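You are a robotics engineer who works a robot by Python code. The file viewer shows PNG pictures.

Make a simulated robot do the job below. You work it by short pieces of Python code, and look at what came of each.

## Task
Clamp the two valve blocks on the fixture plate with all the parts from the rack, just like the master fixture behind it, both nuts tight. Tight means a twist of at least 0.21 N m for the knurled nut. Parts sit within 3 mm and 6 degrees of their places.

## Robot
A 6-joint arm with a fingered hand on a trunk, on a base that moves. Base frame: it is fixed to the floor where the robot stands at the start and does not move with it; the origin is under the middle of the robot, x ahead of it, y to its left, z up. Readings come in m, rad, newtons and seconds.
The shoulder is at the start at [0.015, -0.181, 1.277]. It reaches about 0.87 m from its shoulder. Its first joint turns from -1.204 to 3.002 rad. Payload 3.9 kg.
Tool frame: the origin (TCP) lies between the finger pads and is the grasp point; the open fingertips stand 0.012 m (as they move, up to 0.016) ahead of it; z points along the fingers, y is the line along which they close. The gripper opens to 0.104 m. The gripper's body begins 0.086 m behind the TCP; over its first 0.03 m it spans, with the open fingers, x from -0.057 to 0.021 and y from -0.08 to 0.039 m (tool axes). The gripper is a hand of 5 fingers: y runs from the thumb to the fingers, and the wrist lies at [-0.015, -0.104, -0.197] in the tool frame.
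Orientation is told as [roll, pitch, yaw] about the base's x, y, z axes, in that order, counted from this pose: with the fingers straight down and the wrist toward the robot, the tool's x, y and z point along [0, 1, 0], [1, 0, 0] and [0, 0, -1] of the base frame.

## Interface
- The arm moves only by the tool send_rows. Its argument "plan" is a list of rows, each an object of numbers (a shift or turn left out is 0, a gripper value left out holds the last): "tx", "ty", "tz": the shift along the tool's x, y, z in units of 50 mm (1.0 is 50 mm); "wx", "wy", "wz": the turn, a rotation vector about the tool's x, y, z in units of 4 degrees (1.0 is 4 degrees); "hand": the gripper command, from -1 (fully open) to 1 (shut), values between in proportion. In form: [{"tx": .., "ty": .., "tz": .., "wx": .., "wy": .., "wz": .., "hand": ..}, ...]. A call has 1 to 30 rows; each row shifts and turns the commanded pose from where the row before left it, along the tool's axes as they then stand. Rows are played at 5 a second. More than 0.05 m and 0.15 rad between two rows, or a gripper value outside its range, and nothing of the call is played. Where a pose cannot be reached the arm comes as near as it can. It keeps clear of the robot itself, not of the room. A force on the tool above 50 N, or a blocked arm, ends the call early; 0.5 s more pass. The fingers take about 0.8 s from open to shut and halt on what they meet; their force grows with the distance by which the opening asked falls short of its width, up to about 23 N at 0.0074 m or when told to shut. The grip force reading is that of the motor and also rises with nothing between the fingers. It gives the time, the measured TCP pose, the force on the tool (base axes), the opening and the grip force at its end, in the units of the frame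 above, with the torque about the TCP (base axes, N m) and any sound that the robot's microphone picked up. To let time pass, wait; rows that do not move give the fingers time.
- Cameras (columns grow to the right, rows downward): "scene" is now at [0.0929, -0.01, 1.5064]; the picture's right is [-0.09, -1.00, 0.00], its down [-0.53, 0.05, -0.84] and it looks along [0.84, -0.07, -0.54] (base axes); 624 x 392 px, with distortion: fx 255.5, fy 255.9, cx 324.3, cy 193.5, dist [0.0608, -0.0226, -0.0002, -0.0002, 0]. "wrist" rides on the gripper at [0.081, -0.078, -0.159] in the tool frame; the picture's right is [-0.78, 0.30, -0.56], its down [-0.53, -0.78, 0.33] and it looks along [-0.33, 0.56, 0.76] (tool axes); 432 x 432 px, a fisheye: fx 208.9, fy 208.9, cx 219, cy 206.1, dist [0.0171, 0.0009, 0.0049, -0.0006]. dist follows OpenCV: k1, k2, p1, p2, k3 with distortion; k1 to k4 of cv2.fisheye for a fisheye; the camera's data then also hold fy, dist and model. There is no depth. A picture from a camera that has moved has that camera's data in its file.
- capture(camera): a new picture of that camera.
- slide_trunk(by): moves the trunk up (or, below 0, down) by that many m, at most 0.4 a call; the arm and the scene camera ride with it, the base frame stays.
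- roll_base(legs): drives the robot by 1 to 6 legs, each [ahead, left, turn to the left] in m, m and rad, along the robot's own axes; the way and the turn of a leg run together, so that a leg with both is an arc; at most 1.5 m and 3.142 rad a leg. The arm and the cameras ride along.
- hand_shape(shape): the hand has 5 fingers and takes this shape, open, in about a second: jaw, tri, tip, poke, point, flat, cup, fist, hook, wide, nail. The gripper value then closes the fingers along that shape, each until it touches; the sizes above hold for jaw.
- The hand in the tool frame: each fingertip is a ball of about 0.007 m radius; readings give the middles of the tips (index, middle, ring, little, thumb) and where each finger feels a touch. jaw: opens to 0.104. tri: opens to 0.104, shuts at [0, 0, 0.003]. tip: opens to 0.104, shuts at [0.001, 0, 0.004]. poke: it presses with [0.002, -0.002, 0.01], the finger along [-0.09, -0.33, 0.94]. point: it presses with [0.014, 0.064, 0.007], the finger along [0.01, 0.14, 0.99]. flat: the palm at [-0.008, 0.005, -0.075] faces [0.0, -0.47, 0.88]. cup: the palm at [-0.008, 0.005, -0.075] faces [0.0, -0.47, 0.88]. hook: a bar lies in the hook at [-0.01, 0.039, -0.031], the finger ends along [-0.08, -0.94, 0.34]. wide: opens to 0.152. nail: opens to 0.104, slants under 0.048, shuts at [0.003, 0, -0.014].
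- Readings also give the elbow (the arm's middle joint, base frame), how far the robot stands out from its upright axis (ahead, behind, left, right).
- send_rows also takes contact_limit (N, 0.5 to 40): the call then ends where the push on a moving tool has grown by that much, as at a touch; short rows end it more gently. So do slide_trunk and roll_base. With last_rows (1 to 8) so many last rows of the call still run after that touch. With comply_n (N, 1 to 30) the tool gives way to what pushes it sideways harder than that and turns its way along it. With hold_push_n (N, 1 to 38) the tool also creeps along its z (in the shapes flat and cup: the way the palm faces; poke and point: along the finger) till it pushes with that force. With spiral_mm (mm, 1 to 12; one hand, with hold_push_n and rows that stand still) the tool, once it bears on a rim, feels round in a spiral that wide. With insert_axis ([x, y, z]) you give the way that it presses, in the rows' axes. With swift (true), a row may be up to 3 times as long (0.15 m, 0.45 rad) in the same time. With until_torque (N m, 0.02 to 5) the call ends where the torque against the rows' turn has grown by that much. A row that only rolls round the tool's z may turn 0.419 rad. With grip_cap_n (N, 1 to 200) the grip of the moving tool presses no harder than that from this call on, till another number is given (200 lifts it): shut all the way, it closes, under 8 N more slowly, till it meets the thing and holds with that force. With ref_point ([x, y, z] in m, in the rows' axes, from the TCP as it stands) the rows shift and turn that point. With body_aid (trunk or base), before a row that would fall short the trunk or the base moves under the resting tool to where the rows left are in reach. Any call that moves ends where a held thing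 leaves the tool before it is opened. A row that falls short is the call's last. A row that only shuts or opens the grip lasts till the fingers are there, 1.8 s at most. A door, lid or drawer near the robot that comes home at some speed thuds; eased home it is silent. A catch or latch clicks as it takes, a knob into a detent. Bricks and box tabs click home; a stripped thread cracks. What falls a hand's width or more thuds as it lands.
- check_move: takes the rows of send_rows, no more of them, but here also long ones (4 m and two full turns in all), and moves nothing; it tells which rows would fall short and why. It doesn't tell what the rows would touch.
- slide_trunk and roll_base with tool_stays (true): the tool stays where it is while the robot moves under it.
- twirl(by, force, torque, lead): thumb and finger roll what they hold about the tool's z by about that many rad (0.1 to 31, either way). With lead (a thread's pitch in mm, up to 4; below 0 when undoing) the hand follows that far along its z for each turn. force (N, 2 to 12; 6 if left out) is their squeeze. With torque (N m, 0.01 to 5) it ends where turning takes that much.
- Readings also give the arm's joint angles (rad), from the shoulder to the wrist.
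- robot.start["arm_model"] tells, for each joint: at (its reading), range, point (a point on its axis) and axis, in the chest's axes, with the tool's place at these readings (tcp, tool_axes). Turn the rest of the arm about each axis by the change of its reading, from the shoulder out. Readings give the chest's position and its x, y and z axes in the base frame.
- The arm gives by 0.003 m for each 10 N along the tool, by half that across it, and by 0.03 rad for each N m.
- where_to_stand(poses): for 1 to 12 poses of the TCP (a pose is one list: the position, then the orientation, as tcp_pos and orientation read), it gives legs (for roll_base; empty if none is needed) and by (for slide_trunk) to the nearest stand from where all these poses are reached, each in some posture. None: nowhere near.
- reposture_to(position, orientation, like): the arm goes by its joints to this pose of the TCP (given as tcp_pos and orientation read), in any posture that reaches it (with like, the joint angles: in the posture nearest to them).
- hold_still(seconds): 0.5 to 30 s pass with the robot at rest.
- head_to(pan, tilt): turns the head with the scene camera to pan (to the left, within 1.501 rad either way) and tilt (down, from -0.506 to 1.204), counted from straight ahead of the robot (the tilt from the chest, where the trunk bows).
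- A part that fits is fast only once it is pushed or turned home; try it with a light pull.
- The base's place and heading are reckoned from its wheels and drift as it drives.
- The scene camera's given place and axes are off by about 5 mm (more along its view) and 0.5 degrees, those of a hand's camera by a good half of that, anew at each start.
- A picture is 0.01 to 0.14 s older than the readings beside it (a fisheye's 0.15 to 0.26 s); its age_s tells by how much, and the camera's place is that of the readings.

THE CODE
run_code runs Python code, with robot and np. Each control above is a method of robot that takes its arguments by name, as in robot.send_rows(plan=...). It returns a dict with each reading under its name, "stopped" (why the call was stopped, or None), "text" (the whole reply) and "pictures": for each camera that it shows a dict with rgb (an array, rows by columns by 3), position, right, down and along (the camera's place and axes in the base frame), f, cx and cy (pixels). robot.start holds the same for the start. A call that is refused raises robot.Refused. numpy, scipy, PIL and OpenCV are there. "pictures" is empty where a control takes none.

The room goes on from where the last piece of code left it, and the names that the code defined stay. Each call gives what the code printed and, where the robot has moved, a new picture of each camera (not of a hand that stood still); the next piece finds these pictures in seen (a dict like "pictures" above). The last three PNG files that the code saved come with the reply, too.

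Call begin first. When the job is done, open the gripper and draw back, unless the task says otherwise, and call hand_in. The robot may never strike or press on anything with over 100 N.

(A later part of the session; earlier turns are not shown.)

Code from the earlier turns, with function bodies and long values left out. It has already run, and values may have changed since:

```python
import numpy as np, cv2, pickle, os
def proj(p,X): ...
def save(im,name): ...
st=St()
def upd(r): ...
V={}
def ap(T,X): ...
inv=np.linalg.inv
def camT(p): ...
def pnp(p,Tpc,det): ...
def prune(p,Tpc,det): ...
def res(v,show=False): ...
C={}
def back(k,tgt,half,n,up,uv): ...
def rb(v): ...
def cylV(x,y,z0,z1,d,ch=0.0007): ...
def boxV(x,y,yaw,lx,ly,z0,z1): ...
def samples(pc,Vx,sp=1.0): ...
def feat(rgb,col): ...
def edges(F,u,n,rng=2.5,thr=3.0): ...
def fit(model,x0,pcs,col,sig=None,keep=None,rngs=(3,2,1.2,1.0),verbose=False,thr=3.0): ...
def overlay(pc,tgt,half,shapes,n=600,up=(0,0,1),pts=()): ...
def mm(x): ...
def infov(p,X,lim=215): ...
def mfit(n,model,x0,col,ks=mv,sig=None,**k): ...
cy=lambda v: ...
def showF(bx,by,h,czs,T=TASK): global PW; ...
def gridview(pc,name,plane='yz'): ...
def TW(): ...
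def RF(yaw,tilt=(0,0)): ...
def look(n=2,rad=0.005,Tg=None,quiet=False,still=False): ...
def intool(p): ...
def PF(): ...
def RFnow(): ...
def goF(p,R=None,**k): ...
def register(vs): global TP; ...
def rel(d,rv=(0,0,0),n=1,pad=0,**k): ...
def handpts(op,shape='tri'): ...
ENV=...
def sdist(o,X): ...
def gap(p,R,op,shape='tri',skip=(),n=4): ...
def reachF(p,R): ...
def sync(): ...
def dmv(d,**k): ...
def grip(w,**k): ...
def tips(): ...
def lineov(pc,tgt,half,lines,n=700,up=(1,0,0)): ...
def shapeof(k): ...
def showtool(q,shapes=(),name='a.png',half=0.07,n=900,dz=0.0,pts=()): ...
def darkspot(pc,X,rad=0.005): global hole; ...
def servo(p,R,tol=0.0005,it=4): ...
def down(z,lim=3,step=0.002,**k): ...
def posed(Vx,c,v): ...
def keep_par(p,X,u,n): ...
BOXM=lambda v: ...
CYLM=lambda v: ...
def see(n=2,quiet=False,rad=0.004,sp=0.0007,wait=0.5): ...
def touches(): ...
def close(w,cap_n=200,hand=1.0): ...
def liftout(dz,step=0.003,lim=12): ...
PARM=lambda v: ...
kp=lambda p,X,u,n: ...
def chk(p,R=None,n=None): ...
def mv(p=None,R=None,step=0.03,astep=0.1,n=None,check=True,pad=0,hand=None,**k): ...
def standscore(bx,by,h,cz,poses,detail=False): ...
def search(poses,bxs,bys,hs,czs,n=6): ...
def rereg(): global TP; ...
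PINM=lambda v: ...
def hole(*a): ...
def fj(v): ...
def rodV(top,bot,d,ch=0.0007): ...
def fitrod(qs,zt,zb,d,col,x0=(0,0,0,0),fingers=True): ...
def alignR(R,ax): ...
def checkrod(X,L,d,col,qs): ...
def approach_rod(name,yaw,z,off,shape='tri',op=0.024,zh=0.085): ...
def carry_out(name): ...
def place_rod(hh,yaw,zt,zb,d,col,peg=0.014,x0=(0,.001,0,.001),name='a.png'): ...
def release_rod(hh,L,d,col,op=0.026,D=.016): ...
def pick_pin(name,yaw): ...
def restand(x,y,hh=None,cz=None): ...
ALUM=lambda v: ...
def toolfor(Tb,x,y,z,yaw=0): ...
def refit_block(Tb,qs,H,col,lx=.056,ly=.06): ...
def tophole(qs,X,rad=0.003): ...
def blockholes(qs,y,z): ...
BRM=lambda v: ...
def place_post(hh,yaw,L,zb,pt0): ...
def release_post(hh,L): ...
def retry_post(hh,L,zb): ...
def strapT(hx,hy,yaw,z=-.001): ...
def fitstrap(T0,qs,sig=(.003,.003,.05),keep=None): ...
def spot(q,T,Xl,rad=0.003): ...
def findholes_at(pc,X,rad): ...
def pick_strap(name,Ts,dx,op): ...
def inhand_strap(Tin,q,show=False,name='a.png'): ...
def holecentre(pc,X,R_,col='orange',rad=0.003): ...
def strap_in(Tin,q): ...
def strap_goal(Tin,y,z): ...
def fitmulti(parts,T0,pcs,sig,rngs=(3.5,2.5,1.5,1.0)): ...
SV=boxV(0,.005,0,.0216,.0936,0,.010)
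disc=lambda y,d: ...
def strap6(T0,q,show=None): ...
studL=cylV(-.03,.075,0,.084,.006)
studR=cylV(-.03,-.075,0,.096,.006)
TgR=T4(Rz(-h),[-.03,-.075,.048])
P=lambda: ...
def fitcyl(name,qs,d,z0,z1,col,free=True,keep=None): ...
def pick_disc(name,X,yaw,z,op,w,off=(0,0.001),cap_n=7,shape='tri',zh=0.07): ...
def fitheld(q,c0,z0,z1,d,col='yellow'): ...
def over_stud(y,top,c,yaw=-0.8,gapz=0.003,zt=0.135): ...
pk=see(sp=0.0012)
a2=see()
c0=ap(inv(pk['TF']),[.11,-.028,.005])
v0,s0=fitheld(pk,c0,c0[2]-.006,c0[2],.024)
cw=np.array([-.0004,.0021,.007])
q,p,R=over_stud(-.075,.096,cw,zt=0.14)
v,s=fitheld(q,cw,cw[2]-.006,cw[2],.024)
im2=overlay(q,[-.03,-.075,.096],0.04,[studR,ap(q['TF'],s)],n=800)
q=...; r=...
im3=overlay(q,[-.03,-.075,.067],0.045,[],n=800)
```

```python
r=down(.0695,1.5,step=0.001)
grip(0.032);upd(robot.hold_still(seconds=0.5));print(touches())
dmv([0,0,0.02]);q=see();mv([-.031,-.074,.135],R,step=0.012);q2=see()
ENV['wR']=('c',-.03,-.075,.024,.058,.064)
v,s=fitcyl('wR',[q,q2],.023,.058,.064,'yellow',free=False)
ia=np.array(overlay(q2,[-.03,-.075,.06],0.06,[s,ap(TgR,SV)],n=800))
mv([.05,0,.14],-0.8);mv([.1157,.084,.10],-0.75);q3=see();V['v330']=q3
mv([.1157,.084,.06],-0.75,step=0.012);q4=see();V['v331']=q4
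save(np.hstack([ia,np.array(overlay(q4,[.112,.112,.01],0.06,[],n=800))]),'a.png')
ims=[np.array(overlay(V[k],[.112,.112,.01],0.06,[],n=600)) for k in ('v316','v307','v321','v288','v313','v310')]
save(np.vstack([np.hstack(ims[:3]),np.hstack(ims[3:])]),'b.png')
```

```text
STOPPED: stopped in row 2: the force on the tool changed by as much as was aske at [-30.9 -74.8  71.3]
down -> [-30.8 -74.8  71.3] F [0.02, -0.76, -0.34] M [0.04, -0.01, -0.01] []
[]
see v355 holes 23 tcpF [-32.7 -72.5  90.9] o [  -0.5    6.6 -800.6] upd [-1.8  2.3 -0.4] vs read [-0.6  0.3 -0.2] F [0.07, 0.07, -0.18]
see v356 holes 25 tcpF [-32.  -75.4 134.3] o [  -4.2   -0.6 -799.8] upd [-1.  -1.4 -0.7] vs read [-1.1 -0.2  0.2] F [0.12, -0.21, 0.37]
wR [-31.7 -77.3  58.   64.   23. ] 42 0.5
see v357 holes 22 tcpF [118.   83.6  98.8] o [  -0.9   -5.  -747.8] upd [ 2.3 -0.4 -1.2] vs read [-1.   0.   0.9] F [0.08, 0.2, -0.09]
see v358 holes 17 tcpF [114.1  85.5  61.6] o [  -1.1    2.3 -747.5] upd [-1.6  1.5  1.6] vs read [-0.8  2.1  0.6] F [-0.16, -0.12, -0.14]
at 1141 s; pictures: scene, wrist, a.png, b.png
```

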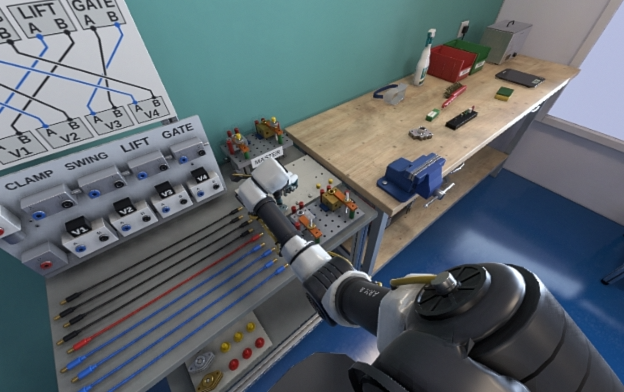

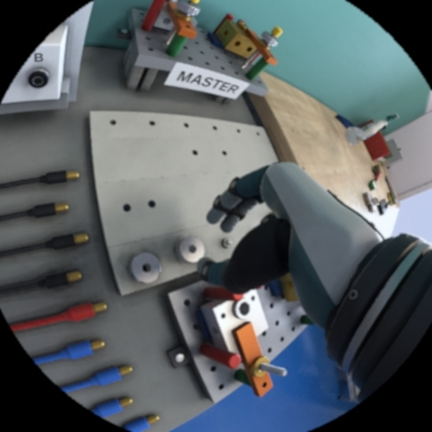

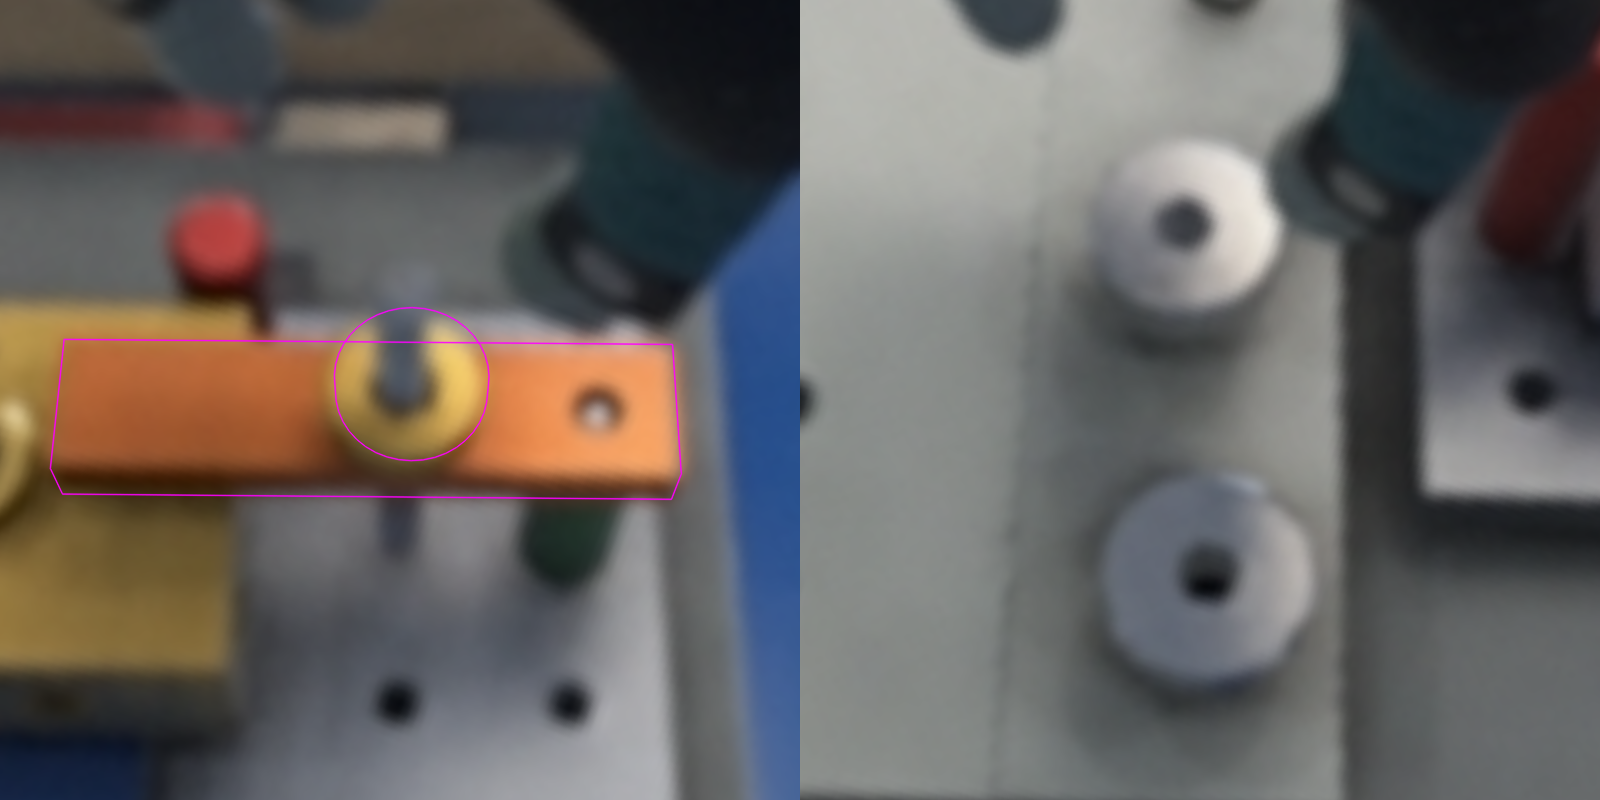

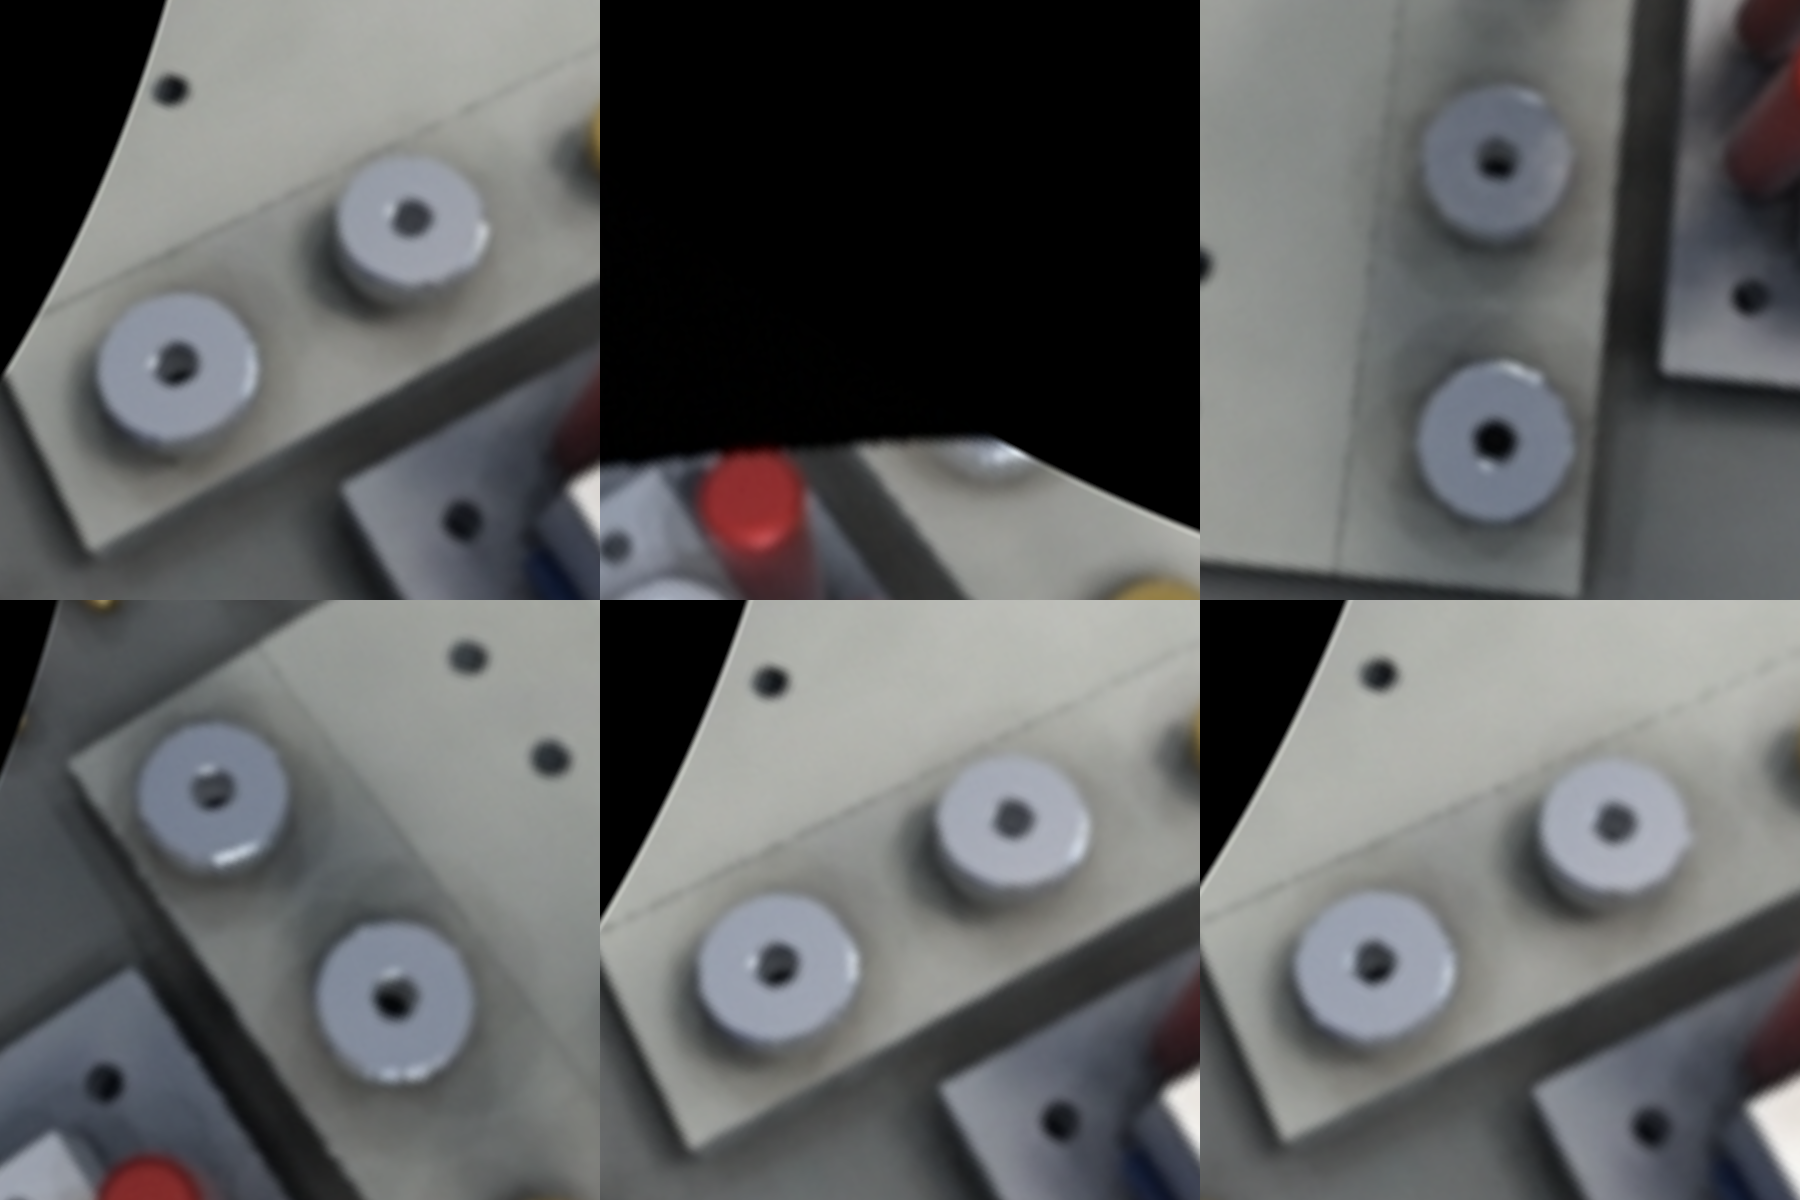

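```python
qs=[V[k] for k in ('v316','v321','v288','v313','v310','v330','v320')]
NUT={}
for nm in ('nut0','nut1'):
    o=ENV[nm]
    m=lambda v:cylV(v[0],v[1],v[2]-0.0005,v[2],v[3],0.0001)
    v,inf=fit(m,[o[1],o[2],.015,.030],qs,'blue',sig=[.003]*4);print(nm,mm(v),inf['n'],inf['rms']);NUT[nm]=v
    print(mm(tophole(qs,[v[0],v[1],v[2]])).tolist())
sh=[cylV(v[0],v[1],v[2]-.01,v[2],v[3]) for v in NUT.values()]
ims=[np.array(overlay(V[k],[.112,.112,.01],0.06,sh,n=600)) for k in ('v316','v331','v321','v288','v313','v330')]
save(np.vstack([np.hstack(ims[:3]),np.hstack(ims[3:])]),'b.png')
ims=[np.array(overlay(C['m5'],[-.03,y,z],0.035,[cylV(-.03,y,z-.004,z+.006,.03),cylV(-.03,y,z-.016,z-.010,.024),cylV(-.03,y,z+.011,z+.026,.015)],n=700)) for y,z in ((.075,.062),(-.075,.074))]
save(np.hstack(ims),'a.png')
```

```text
nut0 [110.  140.   12.5  30.8] 582 0.45
[[108.2, 140.6], [111.6, 140.4], [109.2, 138.2], [108.2, 140.6], [108.0, 140.4], [109.6, 140.8], [109.4, 140.2]]
nut1 [115.1  84.5  13.2  30.6] 490 0.45
[[117.1, 82.7], [115.1, 86.1], [114.1, 83.9], [117.1, 82.9], [113.7, 85.9], [114.5, 84.3], [114.5, 85.3]]
at 1141 s; pictures: b.png, a.png
```

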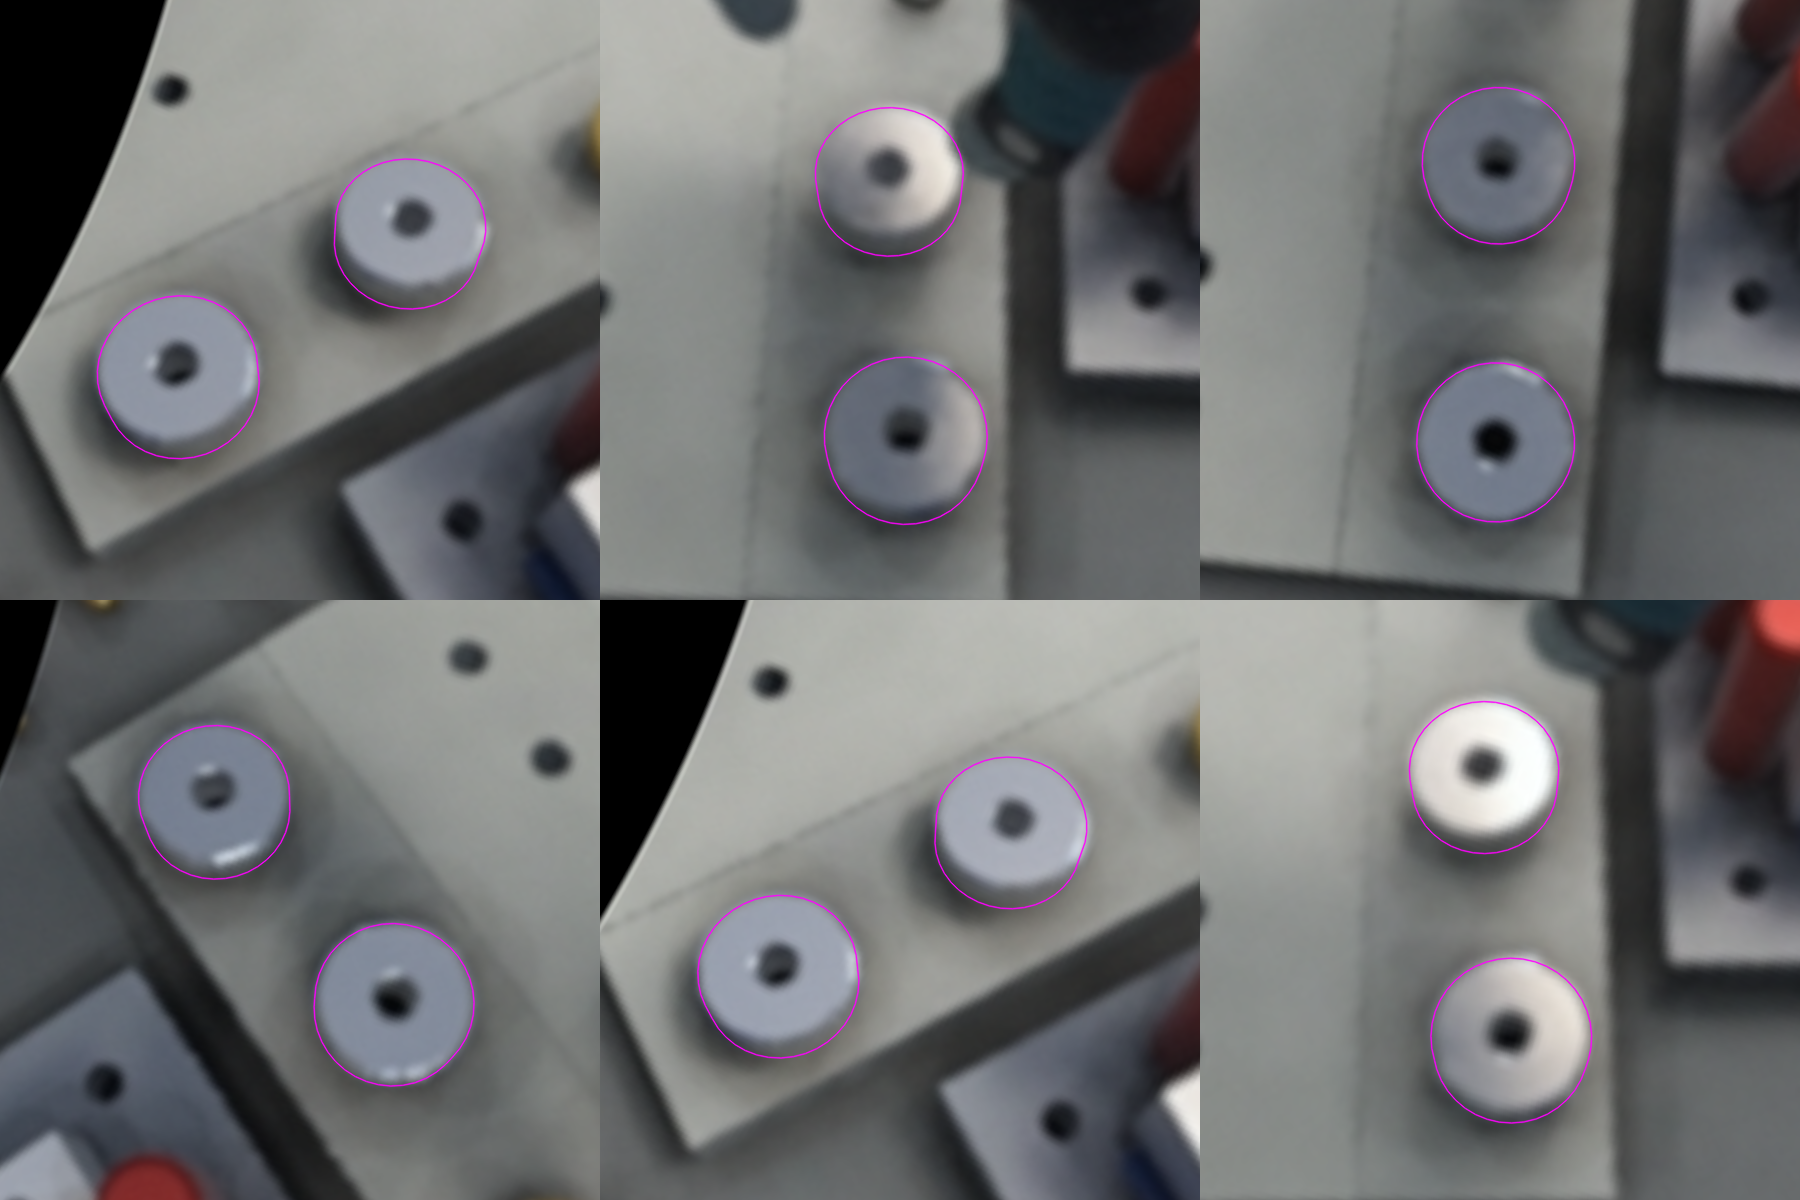

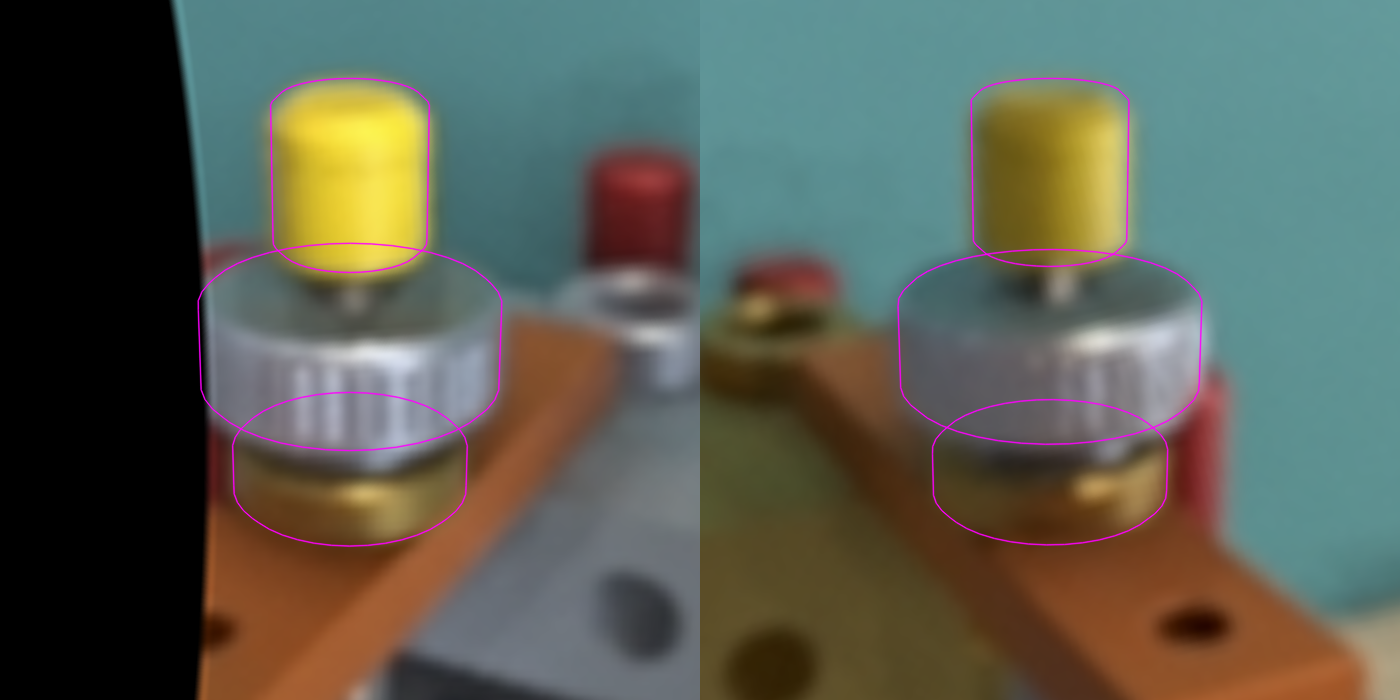

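```python
a=pick_disc('nut1',(.1154,.0842),-0.75,.0135,.040,.030,off=(0,0.001),zh=0.055)
s=cylV(.1154,.0842,.0045,.015,.0305)
showtool(a,[s],half=0.045,n=800)
```

```text
gap (12.8, 'plate', 'thumb')
down -> [117.3  83.6  13.3] F [-0.1, -0.16, -0.06] M [0.01, -0.01, 0.02] []
see v362 holes 12 tcpF [115.5  84.2  13.2] o [   7.2   -3.9 -756.2] upd [ 0.4 -0.2 -0.3] vs read [-1.6  0.7 -0. ] F [-0.13, 0.27, -0.04]
[]
see v363 holes 12 tcpF [114.1  85.2  13.1] o [   7.   -4. -756.] upd [-0.6  0.3 -0.4] vs read [-0.5  1.7  0.4] F [-0.07, 0.02, 0.15]
at 1149 s; pictures: scene, wrist, a.png
```

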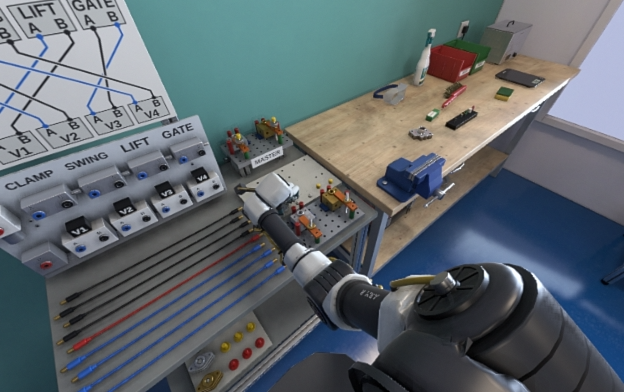

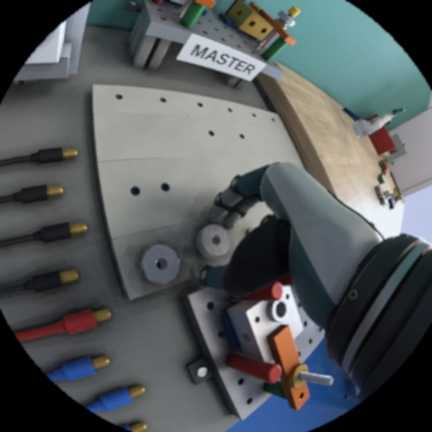

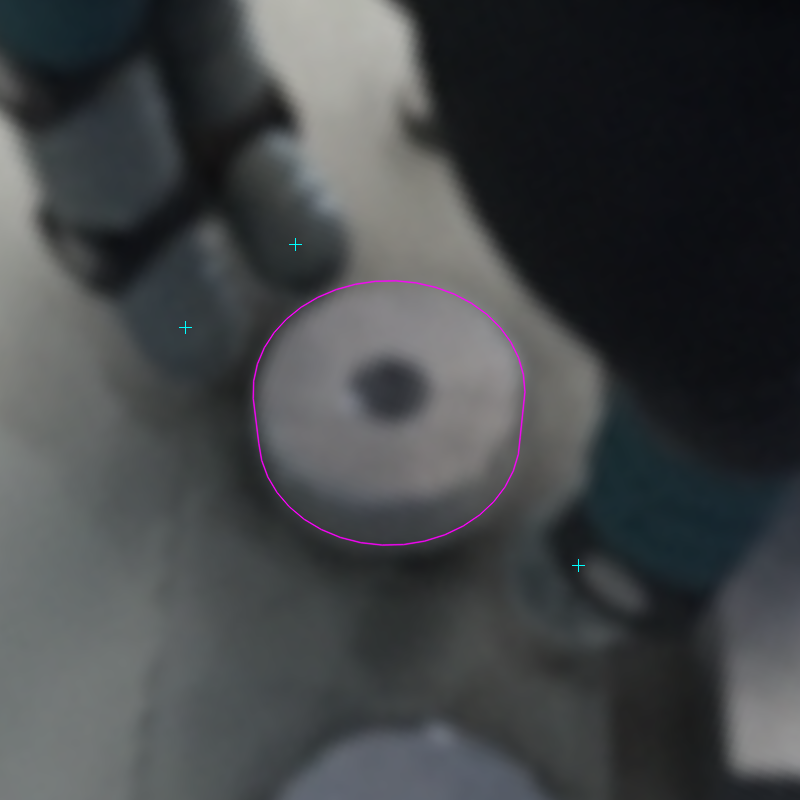

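```python
close(0.030,cap_n=10);pk=see(sp=0.0012)
liftout(0.010);dmv([0,0,0.025]);a2=see();print(touches());ENV.pop('nut1')
c0=ap(inv(pk['TF']),[.1154,.0842,-.001]);print('underside in tool at pick',mm(c0))
def nuthole(q,X):
    pc=intool(q);g=cv2.cvtColor(pc['rgb'],cv2.COLOR_RGB2GRAY).astype(np.float32)
    s_=0.0002;ii=np.arange(-55,56)*s_;GX,GY=np.meshgrid(ii,ii,indexing='ij')
    m=proj(pc,np.array(X)+np.stack([GX,GY,0*GX],-1)).astype(np.float32);pa_=cv2.remap(g,m[...,0],m[...,1],cv2.INTER_CUBIC);c=np.zeros(2)
    for k in range(8):
        D=np.hypot(GX-c[0],GY-c[1]);ring=(D>0.006)&(D<0.008)
        A=np.c_[np.ones(ring.sum()),GX[ring],GY[ring]];co=np.linalg.lstsq(A,pa_[ring],rcond=None)[0];bg=np.maximum(co[0]+co[1]*GX+co[2]*GY,8)
        dk=(bg-pa_)/bg;mx=np.percentile(dk[D<0.003],50);w=np.clip(dk-0.25*mx,0,0.5*mx)*(D<0.006)
        c=np.array([(w*GX).sum(),(w*GY).sum()])/max(w.sum(),1e-9)
    return np.array(X)+[c[0],c[1],0]
zt=c0[2]-.016
H0=nuthole(pk,[c0[0],c0[1],zt]);H1=nuthole(a2,[c0[0],c0[1],zt]);print(mm(H0),mm(H1))
save(np.hstack([np.array(overlay(intool(x),[0,0,.004],0.035,[cylV(H[0],H[1],zt,zt+.0105,.0305),cylV(H[0],H[1],zt,zt+.0001,.008,0)],n=800,up=(0,0,-1))) for x,H in ((pk,H0),(a2,H1))]),'a.png')
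```

```text
closed op 0.0257 g 10.6 F [0.0, -0.02, -0.11] M [0.0, -0.02, 0.0] ['touch: [[0.0068, 0.0149, 0.0044], [-0.006, 0.0144, 0.0038], -, -, [-0.0002, -0.0129, 0.0026]]'] [[8.9, 19.3, 4.3], [-8.9, 19.5, 3.1], [-0.4, -17.6, 1.7]]
see v364 holes 12 tcpF [114.4  84.9  12.9] o [   6.7   -4.2 -756.1] upd [ 0.3 -0.2 -0.2] vs read [-0.5  1.6  0.4] F [-0.11, -0.4, -0.17]
  z 15.9 [ 0.09 -0.53 -0.2 ] 0.0257;  z 18.9 [ 0.   -0.16 -0.87] 0.0257;  z 21.9 [ 0.14 -0.06 -0.93] 0.0257;
see v365 holes 16 tcpF [114.1  84.9  48. ] o [   7.2   -3.9 -756.2] upd [-0.4 -0.1  1. ] vs read [-0.7  0.5  0.5] F [-0.01, 0.23, -0.55]
['touch: [[0.0068, 0.0148, 0.0039], [-0.005, 0.0148, 0.0033], -, -, [0.0002, -0.013, 0.0024]]']
underside in tool at pick [ 0.   1.2 13.9]
[ 0.   1.6 -2.1] [ 0.   1.4 -2.1]
at 1155 s; pictures: scene, wrist, a.png
```

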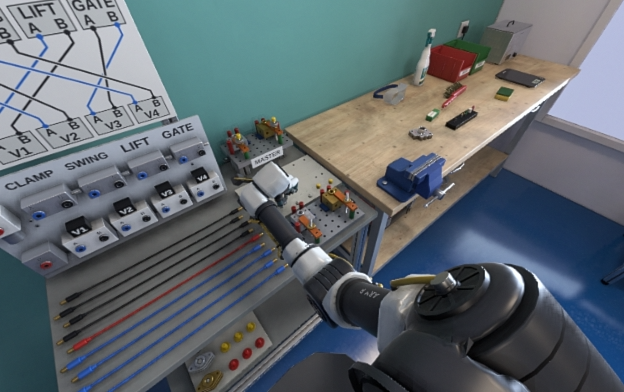

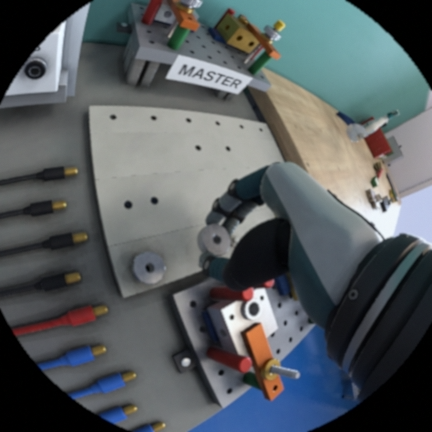

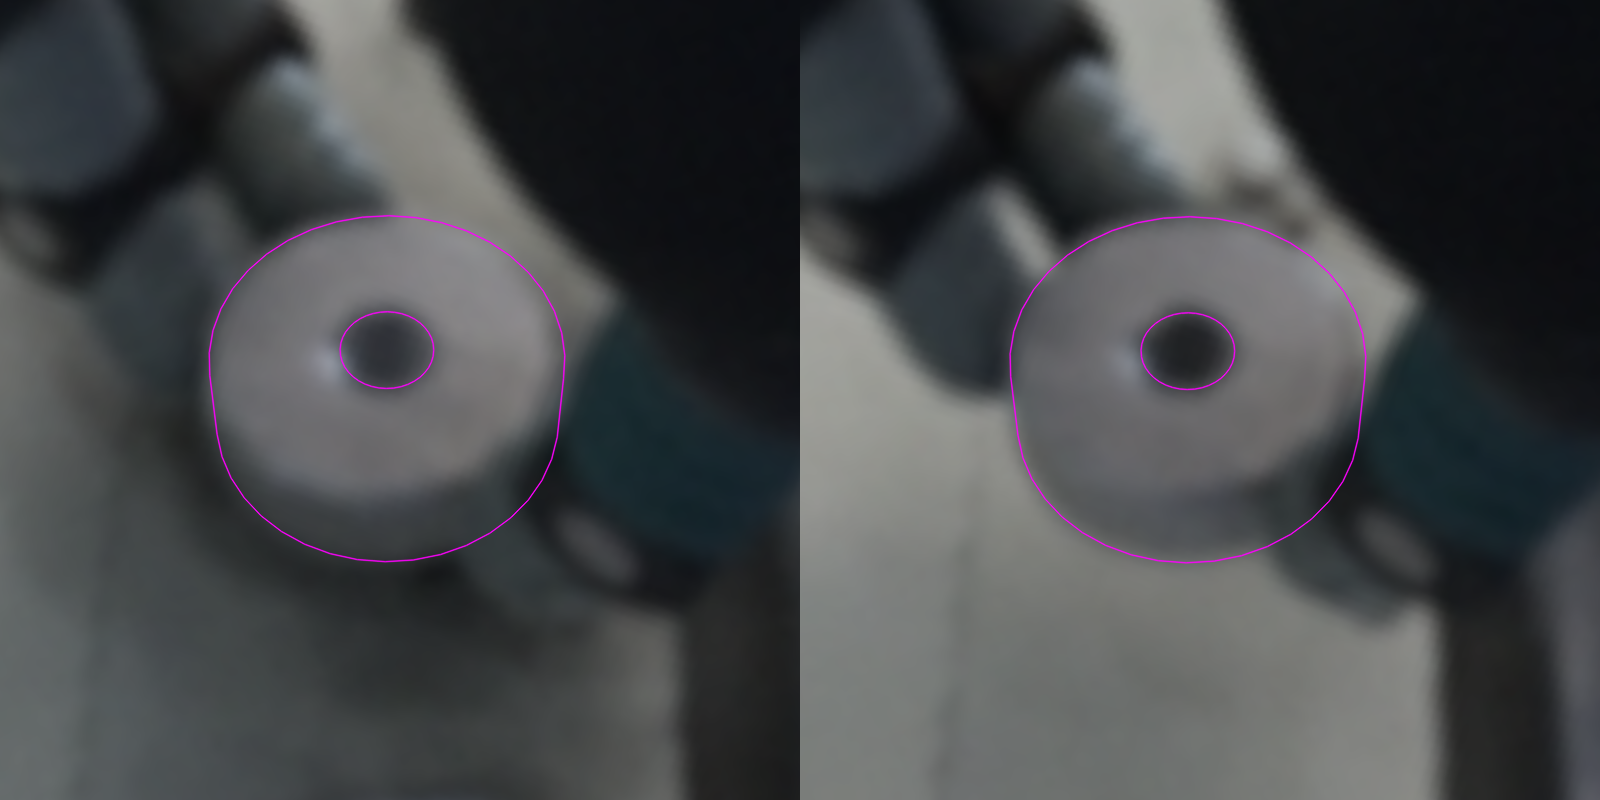

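```python
cn=np.array([0,.0013,.0139])
q,p,R=over_stud(.075,.084,cn,yaw=-0.8,zt=0.135);print(touches())
H=nuthole(q,[0,.0013,zt]);print(mm(H))
im2=overlay(q,[-.03,.075,.09],0.04,[studL,ap(q['TF'],cylV(H[0],H[1],zt,zt+.0001,.008,0))],n=800)
r=down(.085,2,step=0.0015);q=see();print(r['text'])
im3=overlay(q,[-.03,.075,.084],0.04,[studL],n=800)
save(np.hstack([np.array(im2),np.array(im3)]),'a.png')
```

```text
servo 2 pnp 11 err [-0.2  0.4 -0.4] rot [ 1.  -1.2 -5.2]
['touch: [[0.0074, 0.0148, 0.0034], [-0.0066, 0.0145, 0.0029], -, -, [-0.0016, -0.0132, 0.0014]]']
[-0.3  1.8 -2.1]
STOPPED: stopped in row 8: the force on the tool changed by as much as was aske at [-28.6  75.8  92.9]
down -> [-28.6  75.8  93. ] F [-0.41, 0.22, -0.72] M [0.03, 0.0, 0.0] []
see v370 holes 12 tcpF [-30.9  76.6  92.3] o [  -0.5    0.1 -806.2] upd [-2.4  0.7 -0.6] vs read [-2.4  0.7 -0.7] F [-0.29, 0.23, -0.52]
clock: 1165.8
tcp_pos: [1.0425, 0.0625, 0.9599]
orientation: [0.001, 0.001, -0.842]
wrist_force: [-0.1, 0.5, -1.2]
moment: [-0.01, 0.0, 0.0]
opening: 0.025
grasp_force: 9.9
shape: tri
fingertips: [[0.0089, 0.0193, 0.0043], [-0.0098, 0.018, 0.0029], [-0.0251, -0.004, -0.0658], [-0.0376, -0.0063, -0.0705], [-0.0002, -0.0188, 0.0031]]
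touch: [[0.0075, 0.0146, 0.003], [-0.0069, 0.0151, 0.0027], -, -, [-0.0008, -0.0133, 0.003]]
joint angles: [0.119, 0.188, 0.0, 1.913, -0.295, -1.597, 0.803]
elbow: [0.6823, 0.1694, 1.0254]
joints allow a turn about the tool's z of: [0.873, -2.443]
trunk travel left (down, up): [-0.447, 0.011]
robot x, y, heading: [0.6061, 0.4152, 0.018]
stands out: [0.479, 0.309, 0.285, 0.414]
chest position: [0.5723, 0.4069, 1.3434]
chest axes: [[0.9999, 0.0167, -0.001], [-0.0167, 0.9999, 0.0026], [0.001, -0.0025, 1.0]]
head pan, tilt: [-0.749, 0.798]
stopped in row 8: the force on the tool changed by as much as was asked; the commanded pose now lies on the row's line, as far along as the tool got
at 1167 s; pictures: scene, wrist, a.png
```

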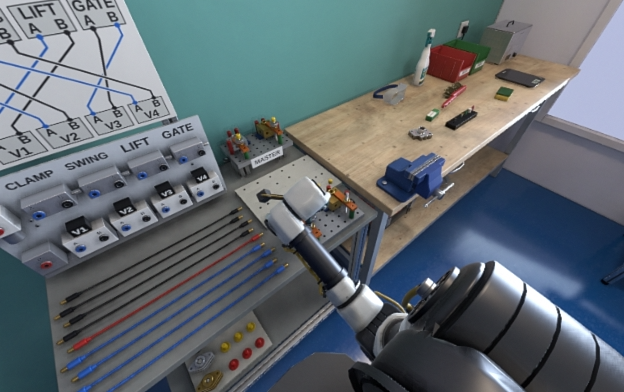

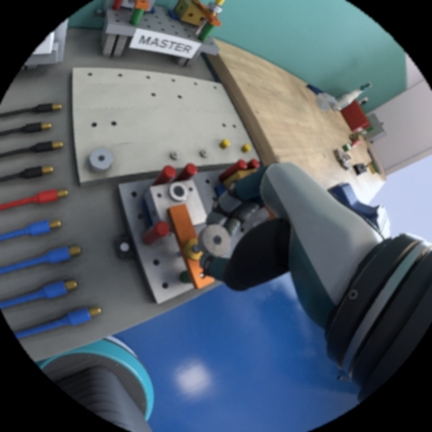

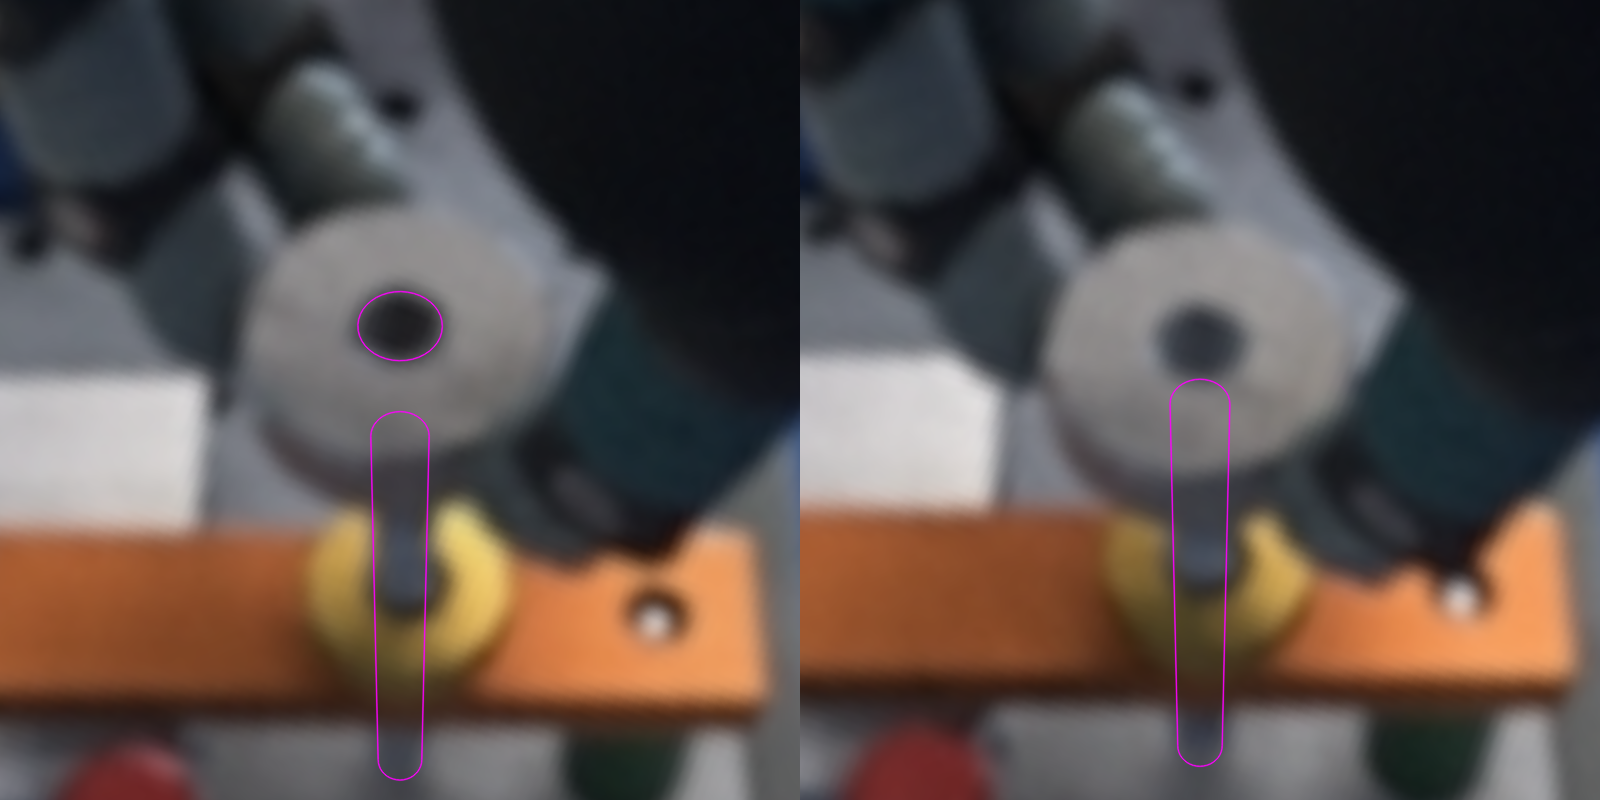

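```python
r=down(.080,3,step=0.001);q=see();print(r['wrist_force'],touches())
im3=overlay(q,[-.03,.075,.084],0.04,[],n=800);save(im3,'a.png')
```

```text
down -> [-30.6  76.8  80.1] F [-0.53, -0.42, -0.88] M [-0.02, 0.0, -0.03] []
see v371 holes 10 tcpF [-30.9  76.8  80.5] o [   1.8   -0.6 -805.5] upd [-0.   0.2  0.5] vs read [-0.3 -0.   0.4] F [-0.26, 0.02, -0.23]
[-0.1, -0.8, -0.9] ['touch: [[0.0068, 0.0137, 0.003], [-0.0067, 0.0147, 0.0027], -, -, [-0.0015, -0.0133, 0.0032]]']
at 1171 s; pictures: scene, wrist, a.png
```

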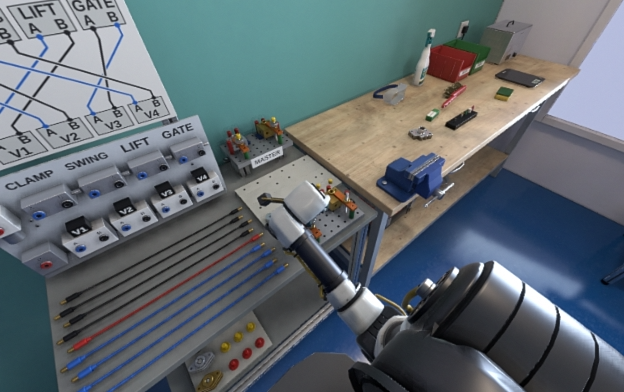

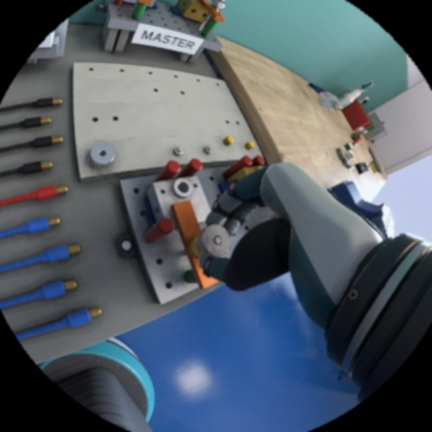

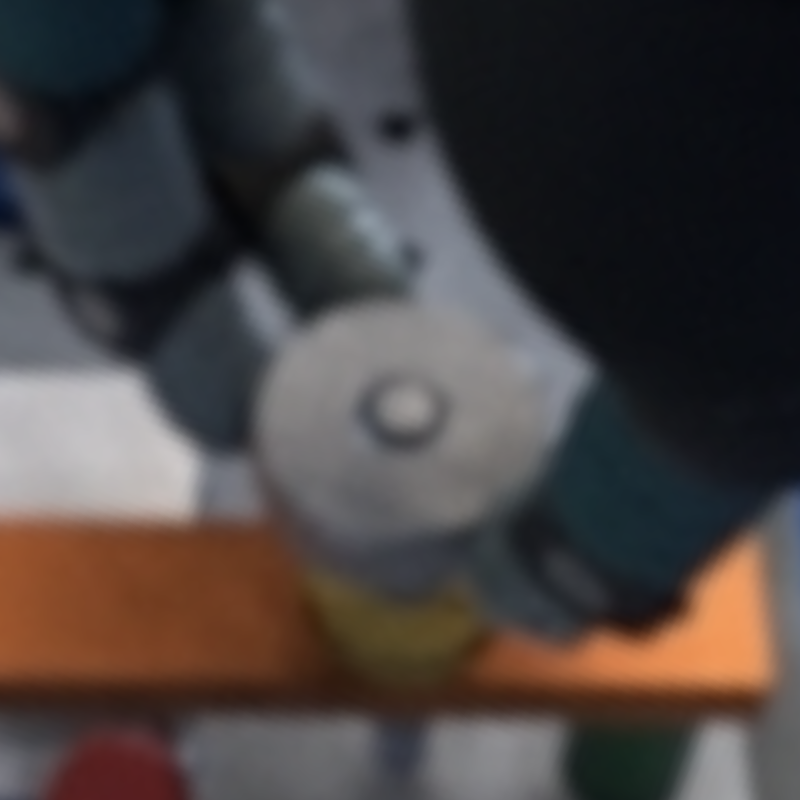

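```python
r=down(.062,3,step=0.001);q=see();print(r['wrist_force'],touches());print([l for l in r['text'].split('\n') if 'sound' in l or 'hear' in l or 'click' in l])
im3=overlay(q,[-.03,.075,.07],0.04,[],n=800);save(im3,'a.png')
```

```text
STOPPED: stopped in row 13: the force on the tool changed by as much as was ask at [-30.3  76.1  72. ]
down -> [-30.3  76.1  71.9] F [-0.94, -1.12, 1.1] M [-0.02, -0.01, -0.01] []
see v372 holes 10 tcpF [-31.3  76.4  71.2] o [   0.2   -0.1 -806.2] upd [-0.9  0.3 -0.8] vs read [-0.9  0.2 -0.7] F [-1.29, -0.89, 1.09]
[-1.3, -0.1, 1.1] ['touch: [[0.0074, 0.014, 0.0025], [-0.0061, 0.0147, 0.003], -, -, [-0.0002, -0.0119, 0.0033]]']
[]
at 1175 s; pictures: scene, wrist, a.png
```

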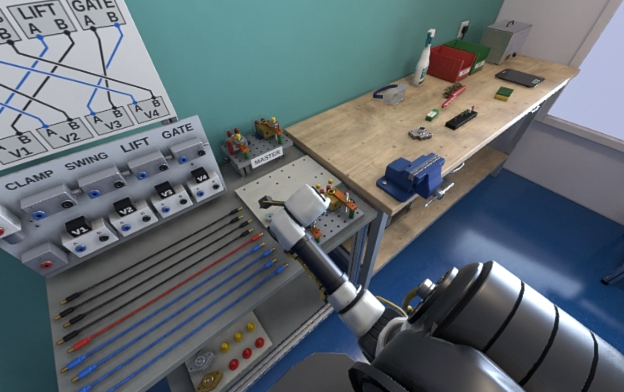

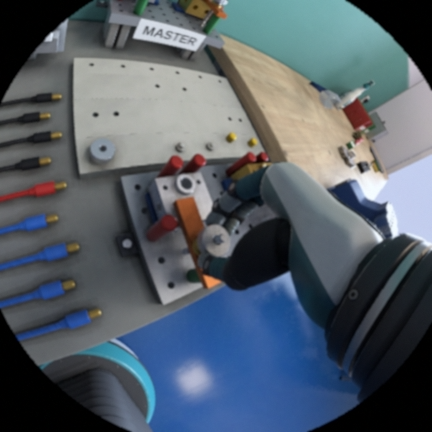

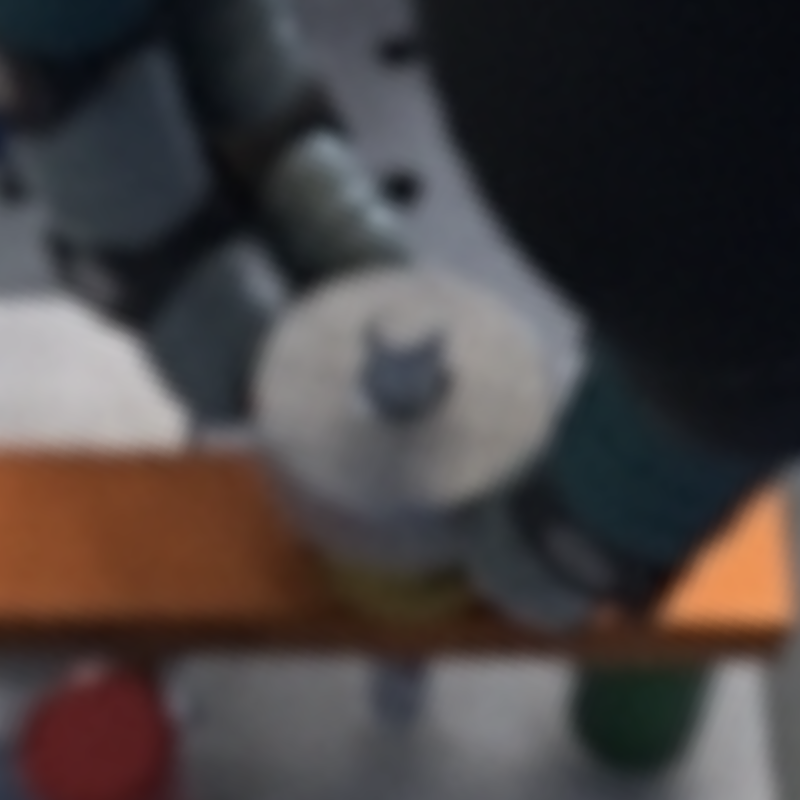

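```python
for nm,X,z in [('studL',(-.03,.075),.071),('studL',(-.03,.075),.065),('studR',(-.03,-.075),.077)]:
    print(nm,z,[(round(float(y),1),)+gap(np.array([X[0],X[1],z]),RF(y),.038,'tri',skip=(nm,'wL','wR'),n=1)[0][:2] for y in np.arange(-2.0,1.3,0.3)])
def turnrows(a,step=0.1,dz=0.0,**k):
    n=int(np.ceil(abs(a)/step-1e-9));return [dict(wz=float(np.degrees(a/n)/4),tz=float(dz/n/0.05),**k) for i in range(n)]
for a in (0.7,-1.2,-1.6):
    r=robot.check_move(plan=turnrows(a));print(a,r['text'][:400])
PP=np.array([[-.03,y,z,yw] for y,z in ((.075,.068),(-.075,.08)) for yw in (-1.8,-1.5,-1.2,-.8,-.4,0,.4,.8)])
print(standscore(.606,.415,.018,1.345,PP,True)[0])
_=search(PP[1:7],np.arange(.47,.66,.03),np.arange(.16,.46,.04),[-.1,0.02,0.15,0.3],[1.345],4)
```

```text
studL 0.071 [(-2.0, 8.7, 'p20'), (-1.7, 14.3, 'p20'), (-1.4, 17.7, 'sAP'), (-1.1, 15.5, 'sAP'), (-0.8, 14.0, 'sAP'), (-0.5, 13.6, 'sAP'), (-0.2, 13.5, 'sAP'), (0.1, 8.4, 'p20'), (0.4, 5.8, 'p20'), (0.7, 7.1, 'p20'), (1.0, 6.0, 'p20')]
studL 0.065 [(-2.0, 5.6, 'p20'), (-1.7, 12.1, 'p20'), (-1.4, 12.9, 'sAP'), (-1.1, 10.0, 'sAP'), (-0.8, 8.1, 'sAP'), (-0.5, 7.6, 'sAP'), (-0.2, 7.5, 'sAP'), (0.1, 5.1, 'p20'), (0.4, 1.4, 'p20'), (0.7, 3.3, 'p20'), (1.0, 1.8, 'p20')]
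studR 0.077 [(-2.0, 10.4, 'sBP'), (-1.7, 13.3, 'sBP'), (-1.4, 12.3, 'p27'), (-1.1, 10.0, 'sBP'), (-0.8, 8.1, 'sBP'), (-0.5, 7.6, 'sBP'), (-0.2, 7.5, 'sBP'), (0.1, 7.5, 'sBP'), (0.4, 7.5, 'sBP'), (0.7, 8.0, 'sBP'), (1.0, 9.2, 'sBP')]
0.7 every row is in reach
fingertips at the last pose, as now bent (base frame): [[1.051, 0.044, 0.935], [1.033, 0.043, 0.935], [1.016, 0.066, 1.004], [1.004, 0.067, 1.008], [1.041, 0.081, 0.935]]
-1.2 every row is in reach
fingertips at the last pose, as now bent (base frame): [[1.056, 0.077, 0.935], [1.062, 0.061, 0.935], [1.047, 0.038, 1.004], [1.049, 0.026, 1.008], [1.023, 0.056, 0.935]]
-1.6 every row is in reach
fingertips at the last pose, as now bent (base frame): [[1.049, 0.082, 0.935], [1.061, 0.069, 0.935], [1.056, 0.042, 1.004], [1.063, 0.031, 1.008], [1.027, 0.049, 0.935]]
[0.0638 0.2056 0.3219 0.4396 0.5465 0.526  0.5779 0.7022 0.1645 0.2938 0.4452 0.6979 0.735  0.5809 0.672  0.7422]
(0.469, np.float64(0.47), 0.44, 0.02, 1.345)
(0.439, np.float64(0.5), 0.44, 0.02, 1.345)
(0.437, np.float64(0.47), 0.4, 0.02, 1.345)
(0.422, np.float64(0.47), 0.44, 0.15, 1.345)
[[-0.03   0.075  0.068 -1.5    0.423  0.722  0.23   1.114  0.904]
 [-0.03   0.075  0.068 -1.2    0.531  0.694  0.221  1.09   1.101]
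 [-0.03   0.075  0.068 -0.8    0.594  0.665  0.199  1.073  1.288]
 [-0.03   0.075  0.068 -0.4    0.689  0.645  0.168  1.069  1.395]
 [-0.03   0.075  0.068  0.     0.777  0.64   0.135  1.079  1.41 ]
 [-0.03   0.075  0.068  0.4    0.709  0.653  0.112  1.1    1.312]]
at 1175 s; pictures: scene, wrist
```

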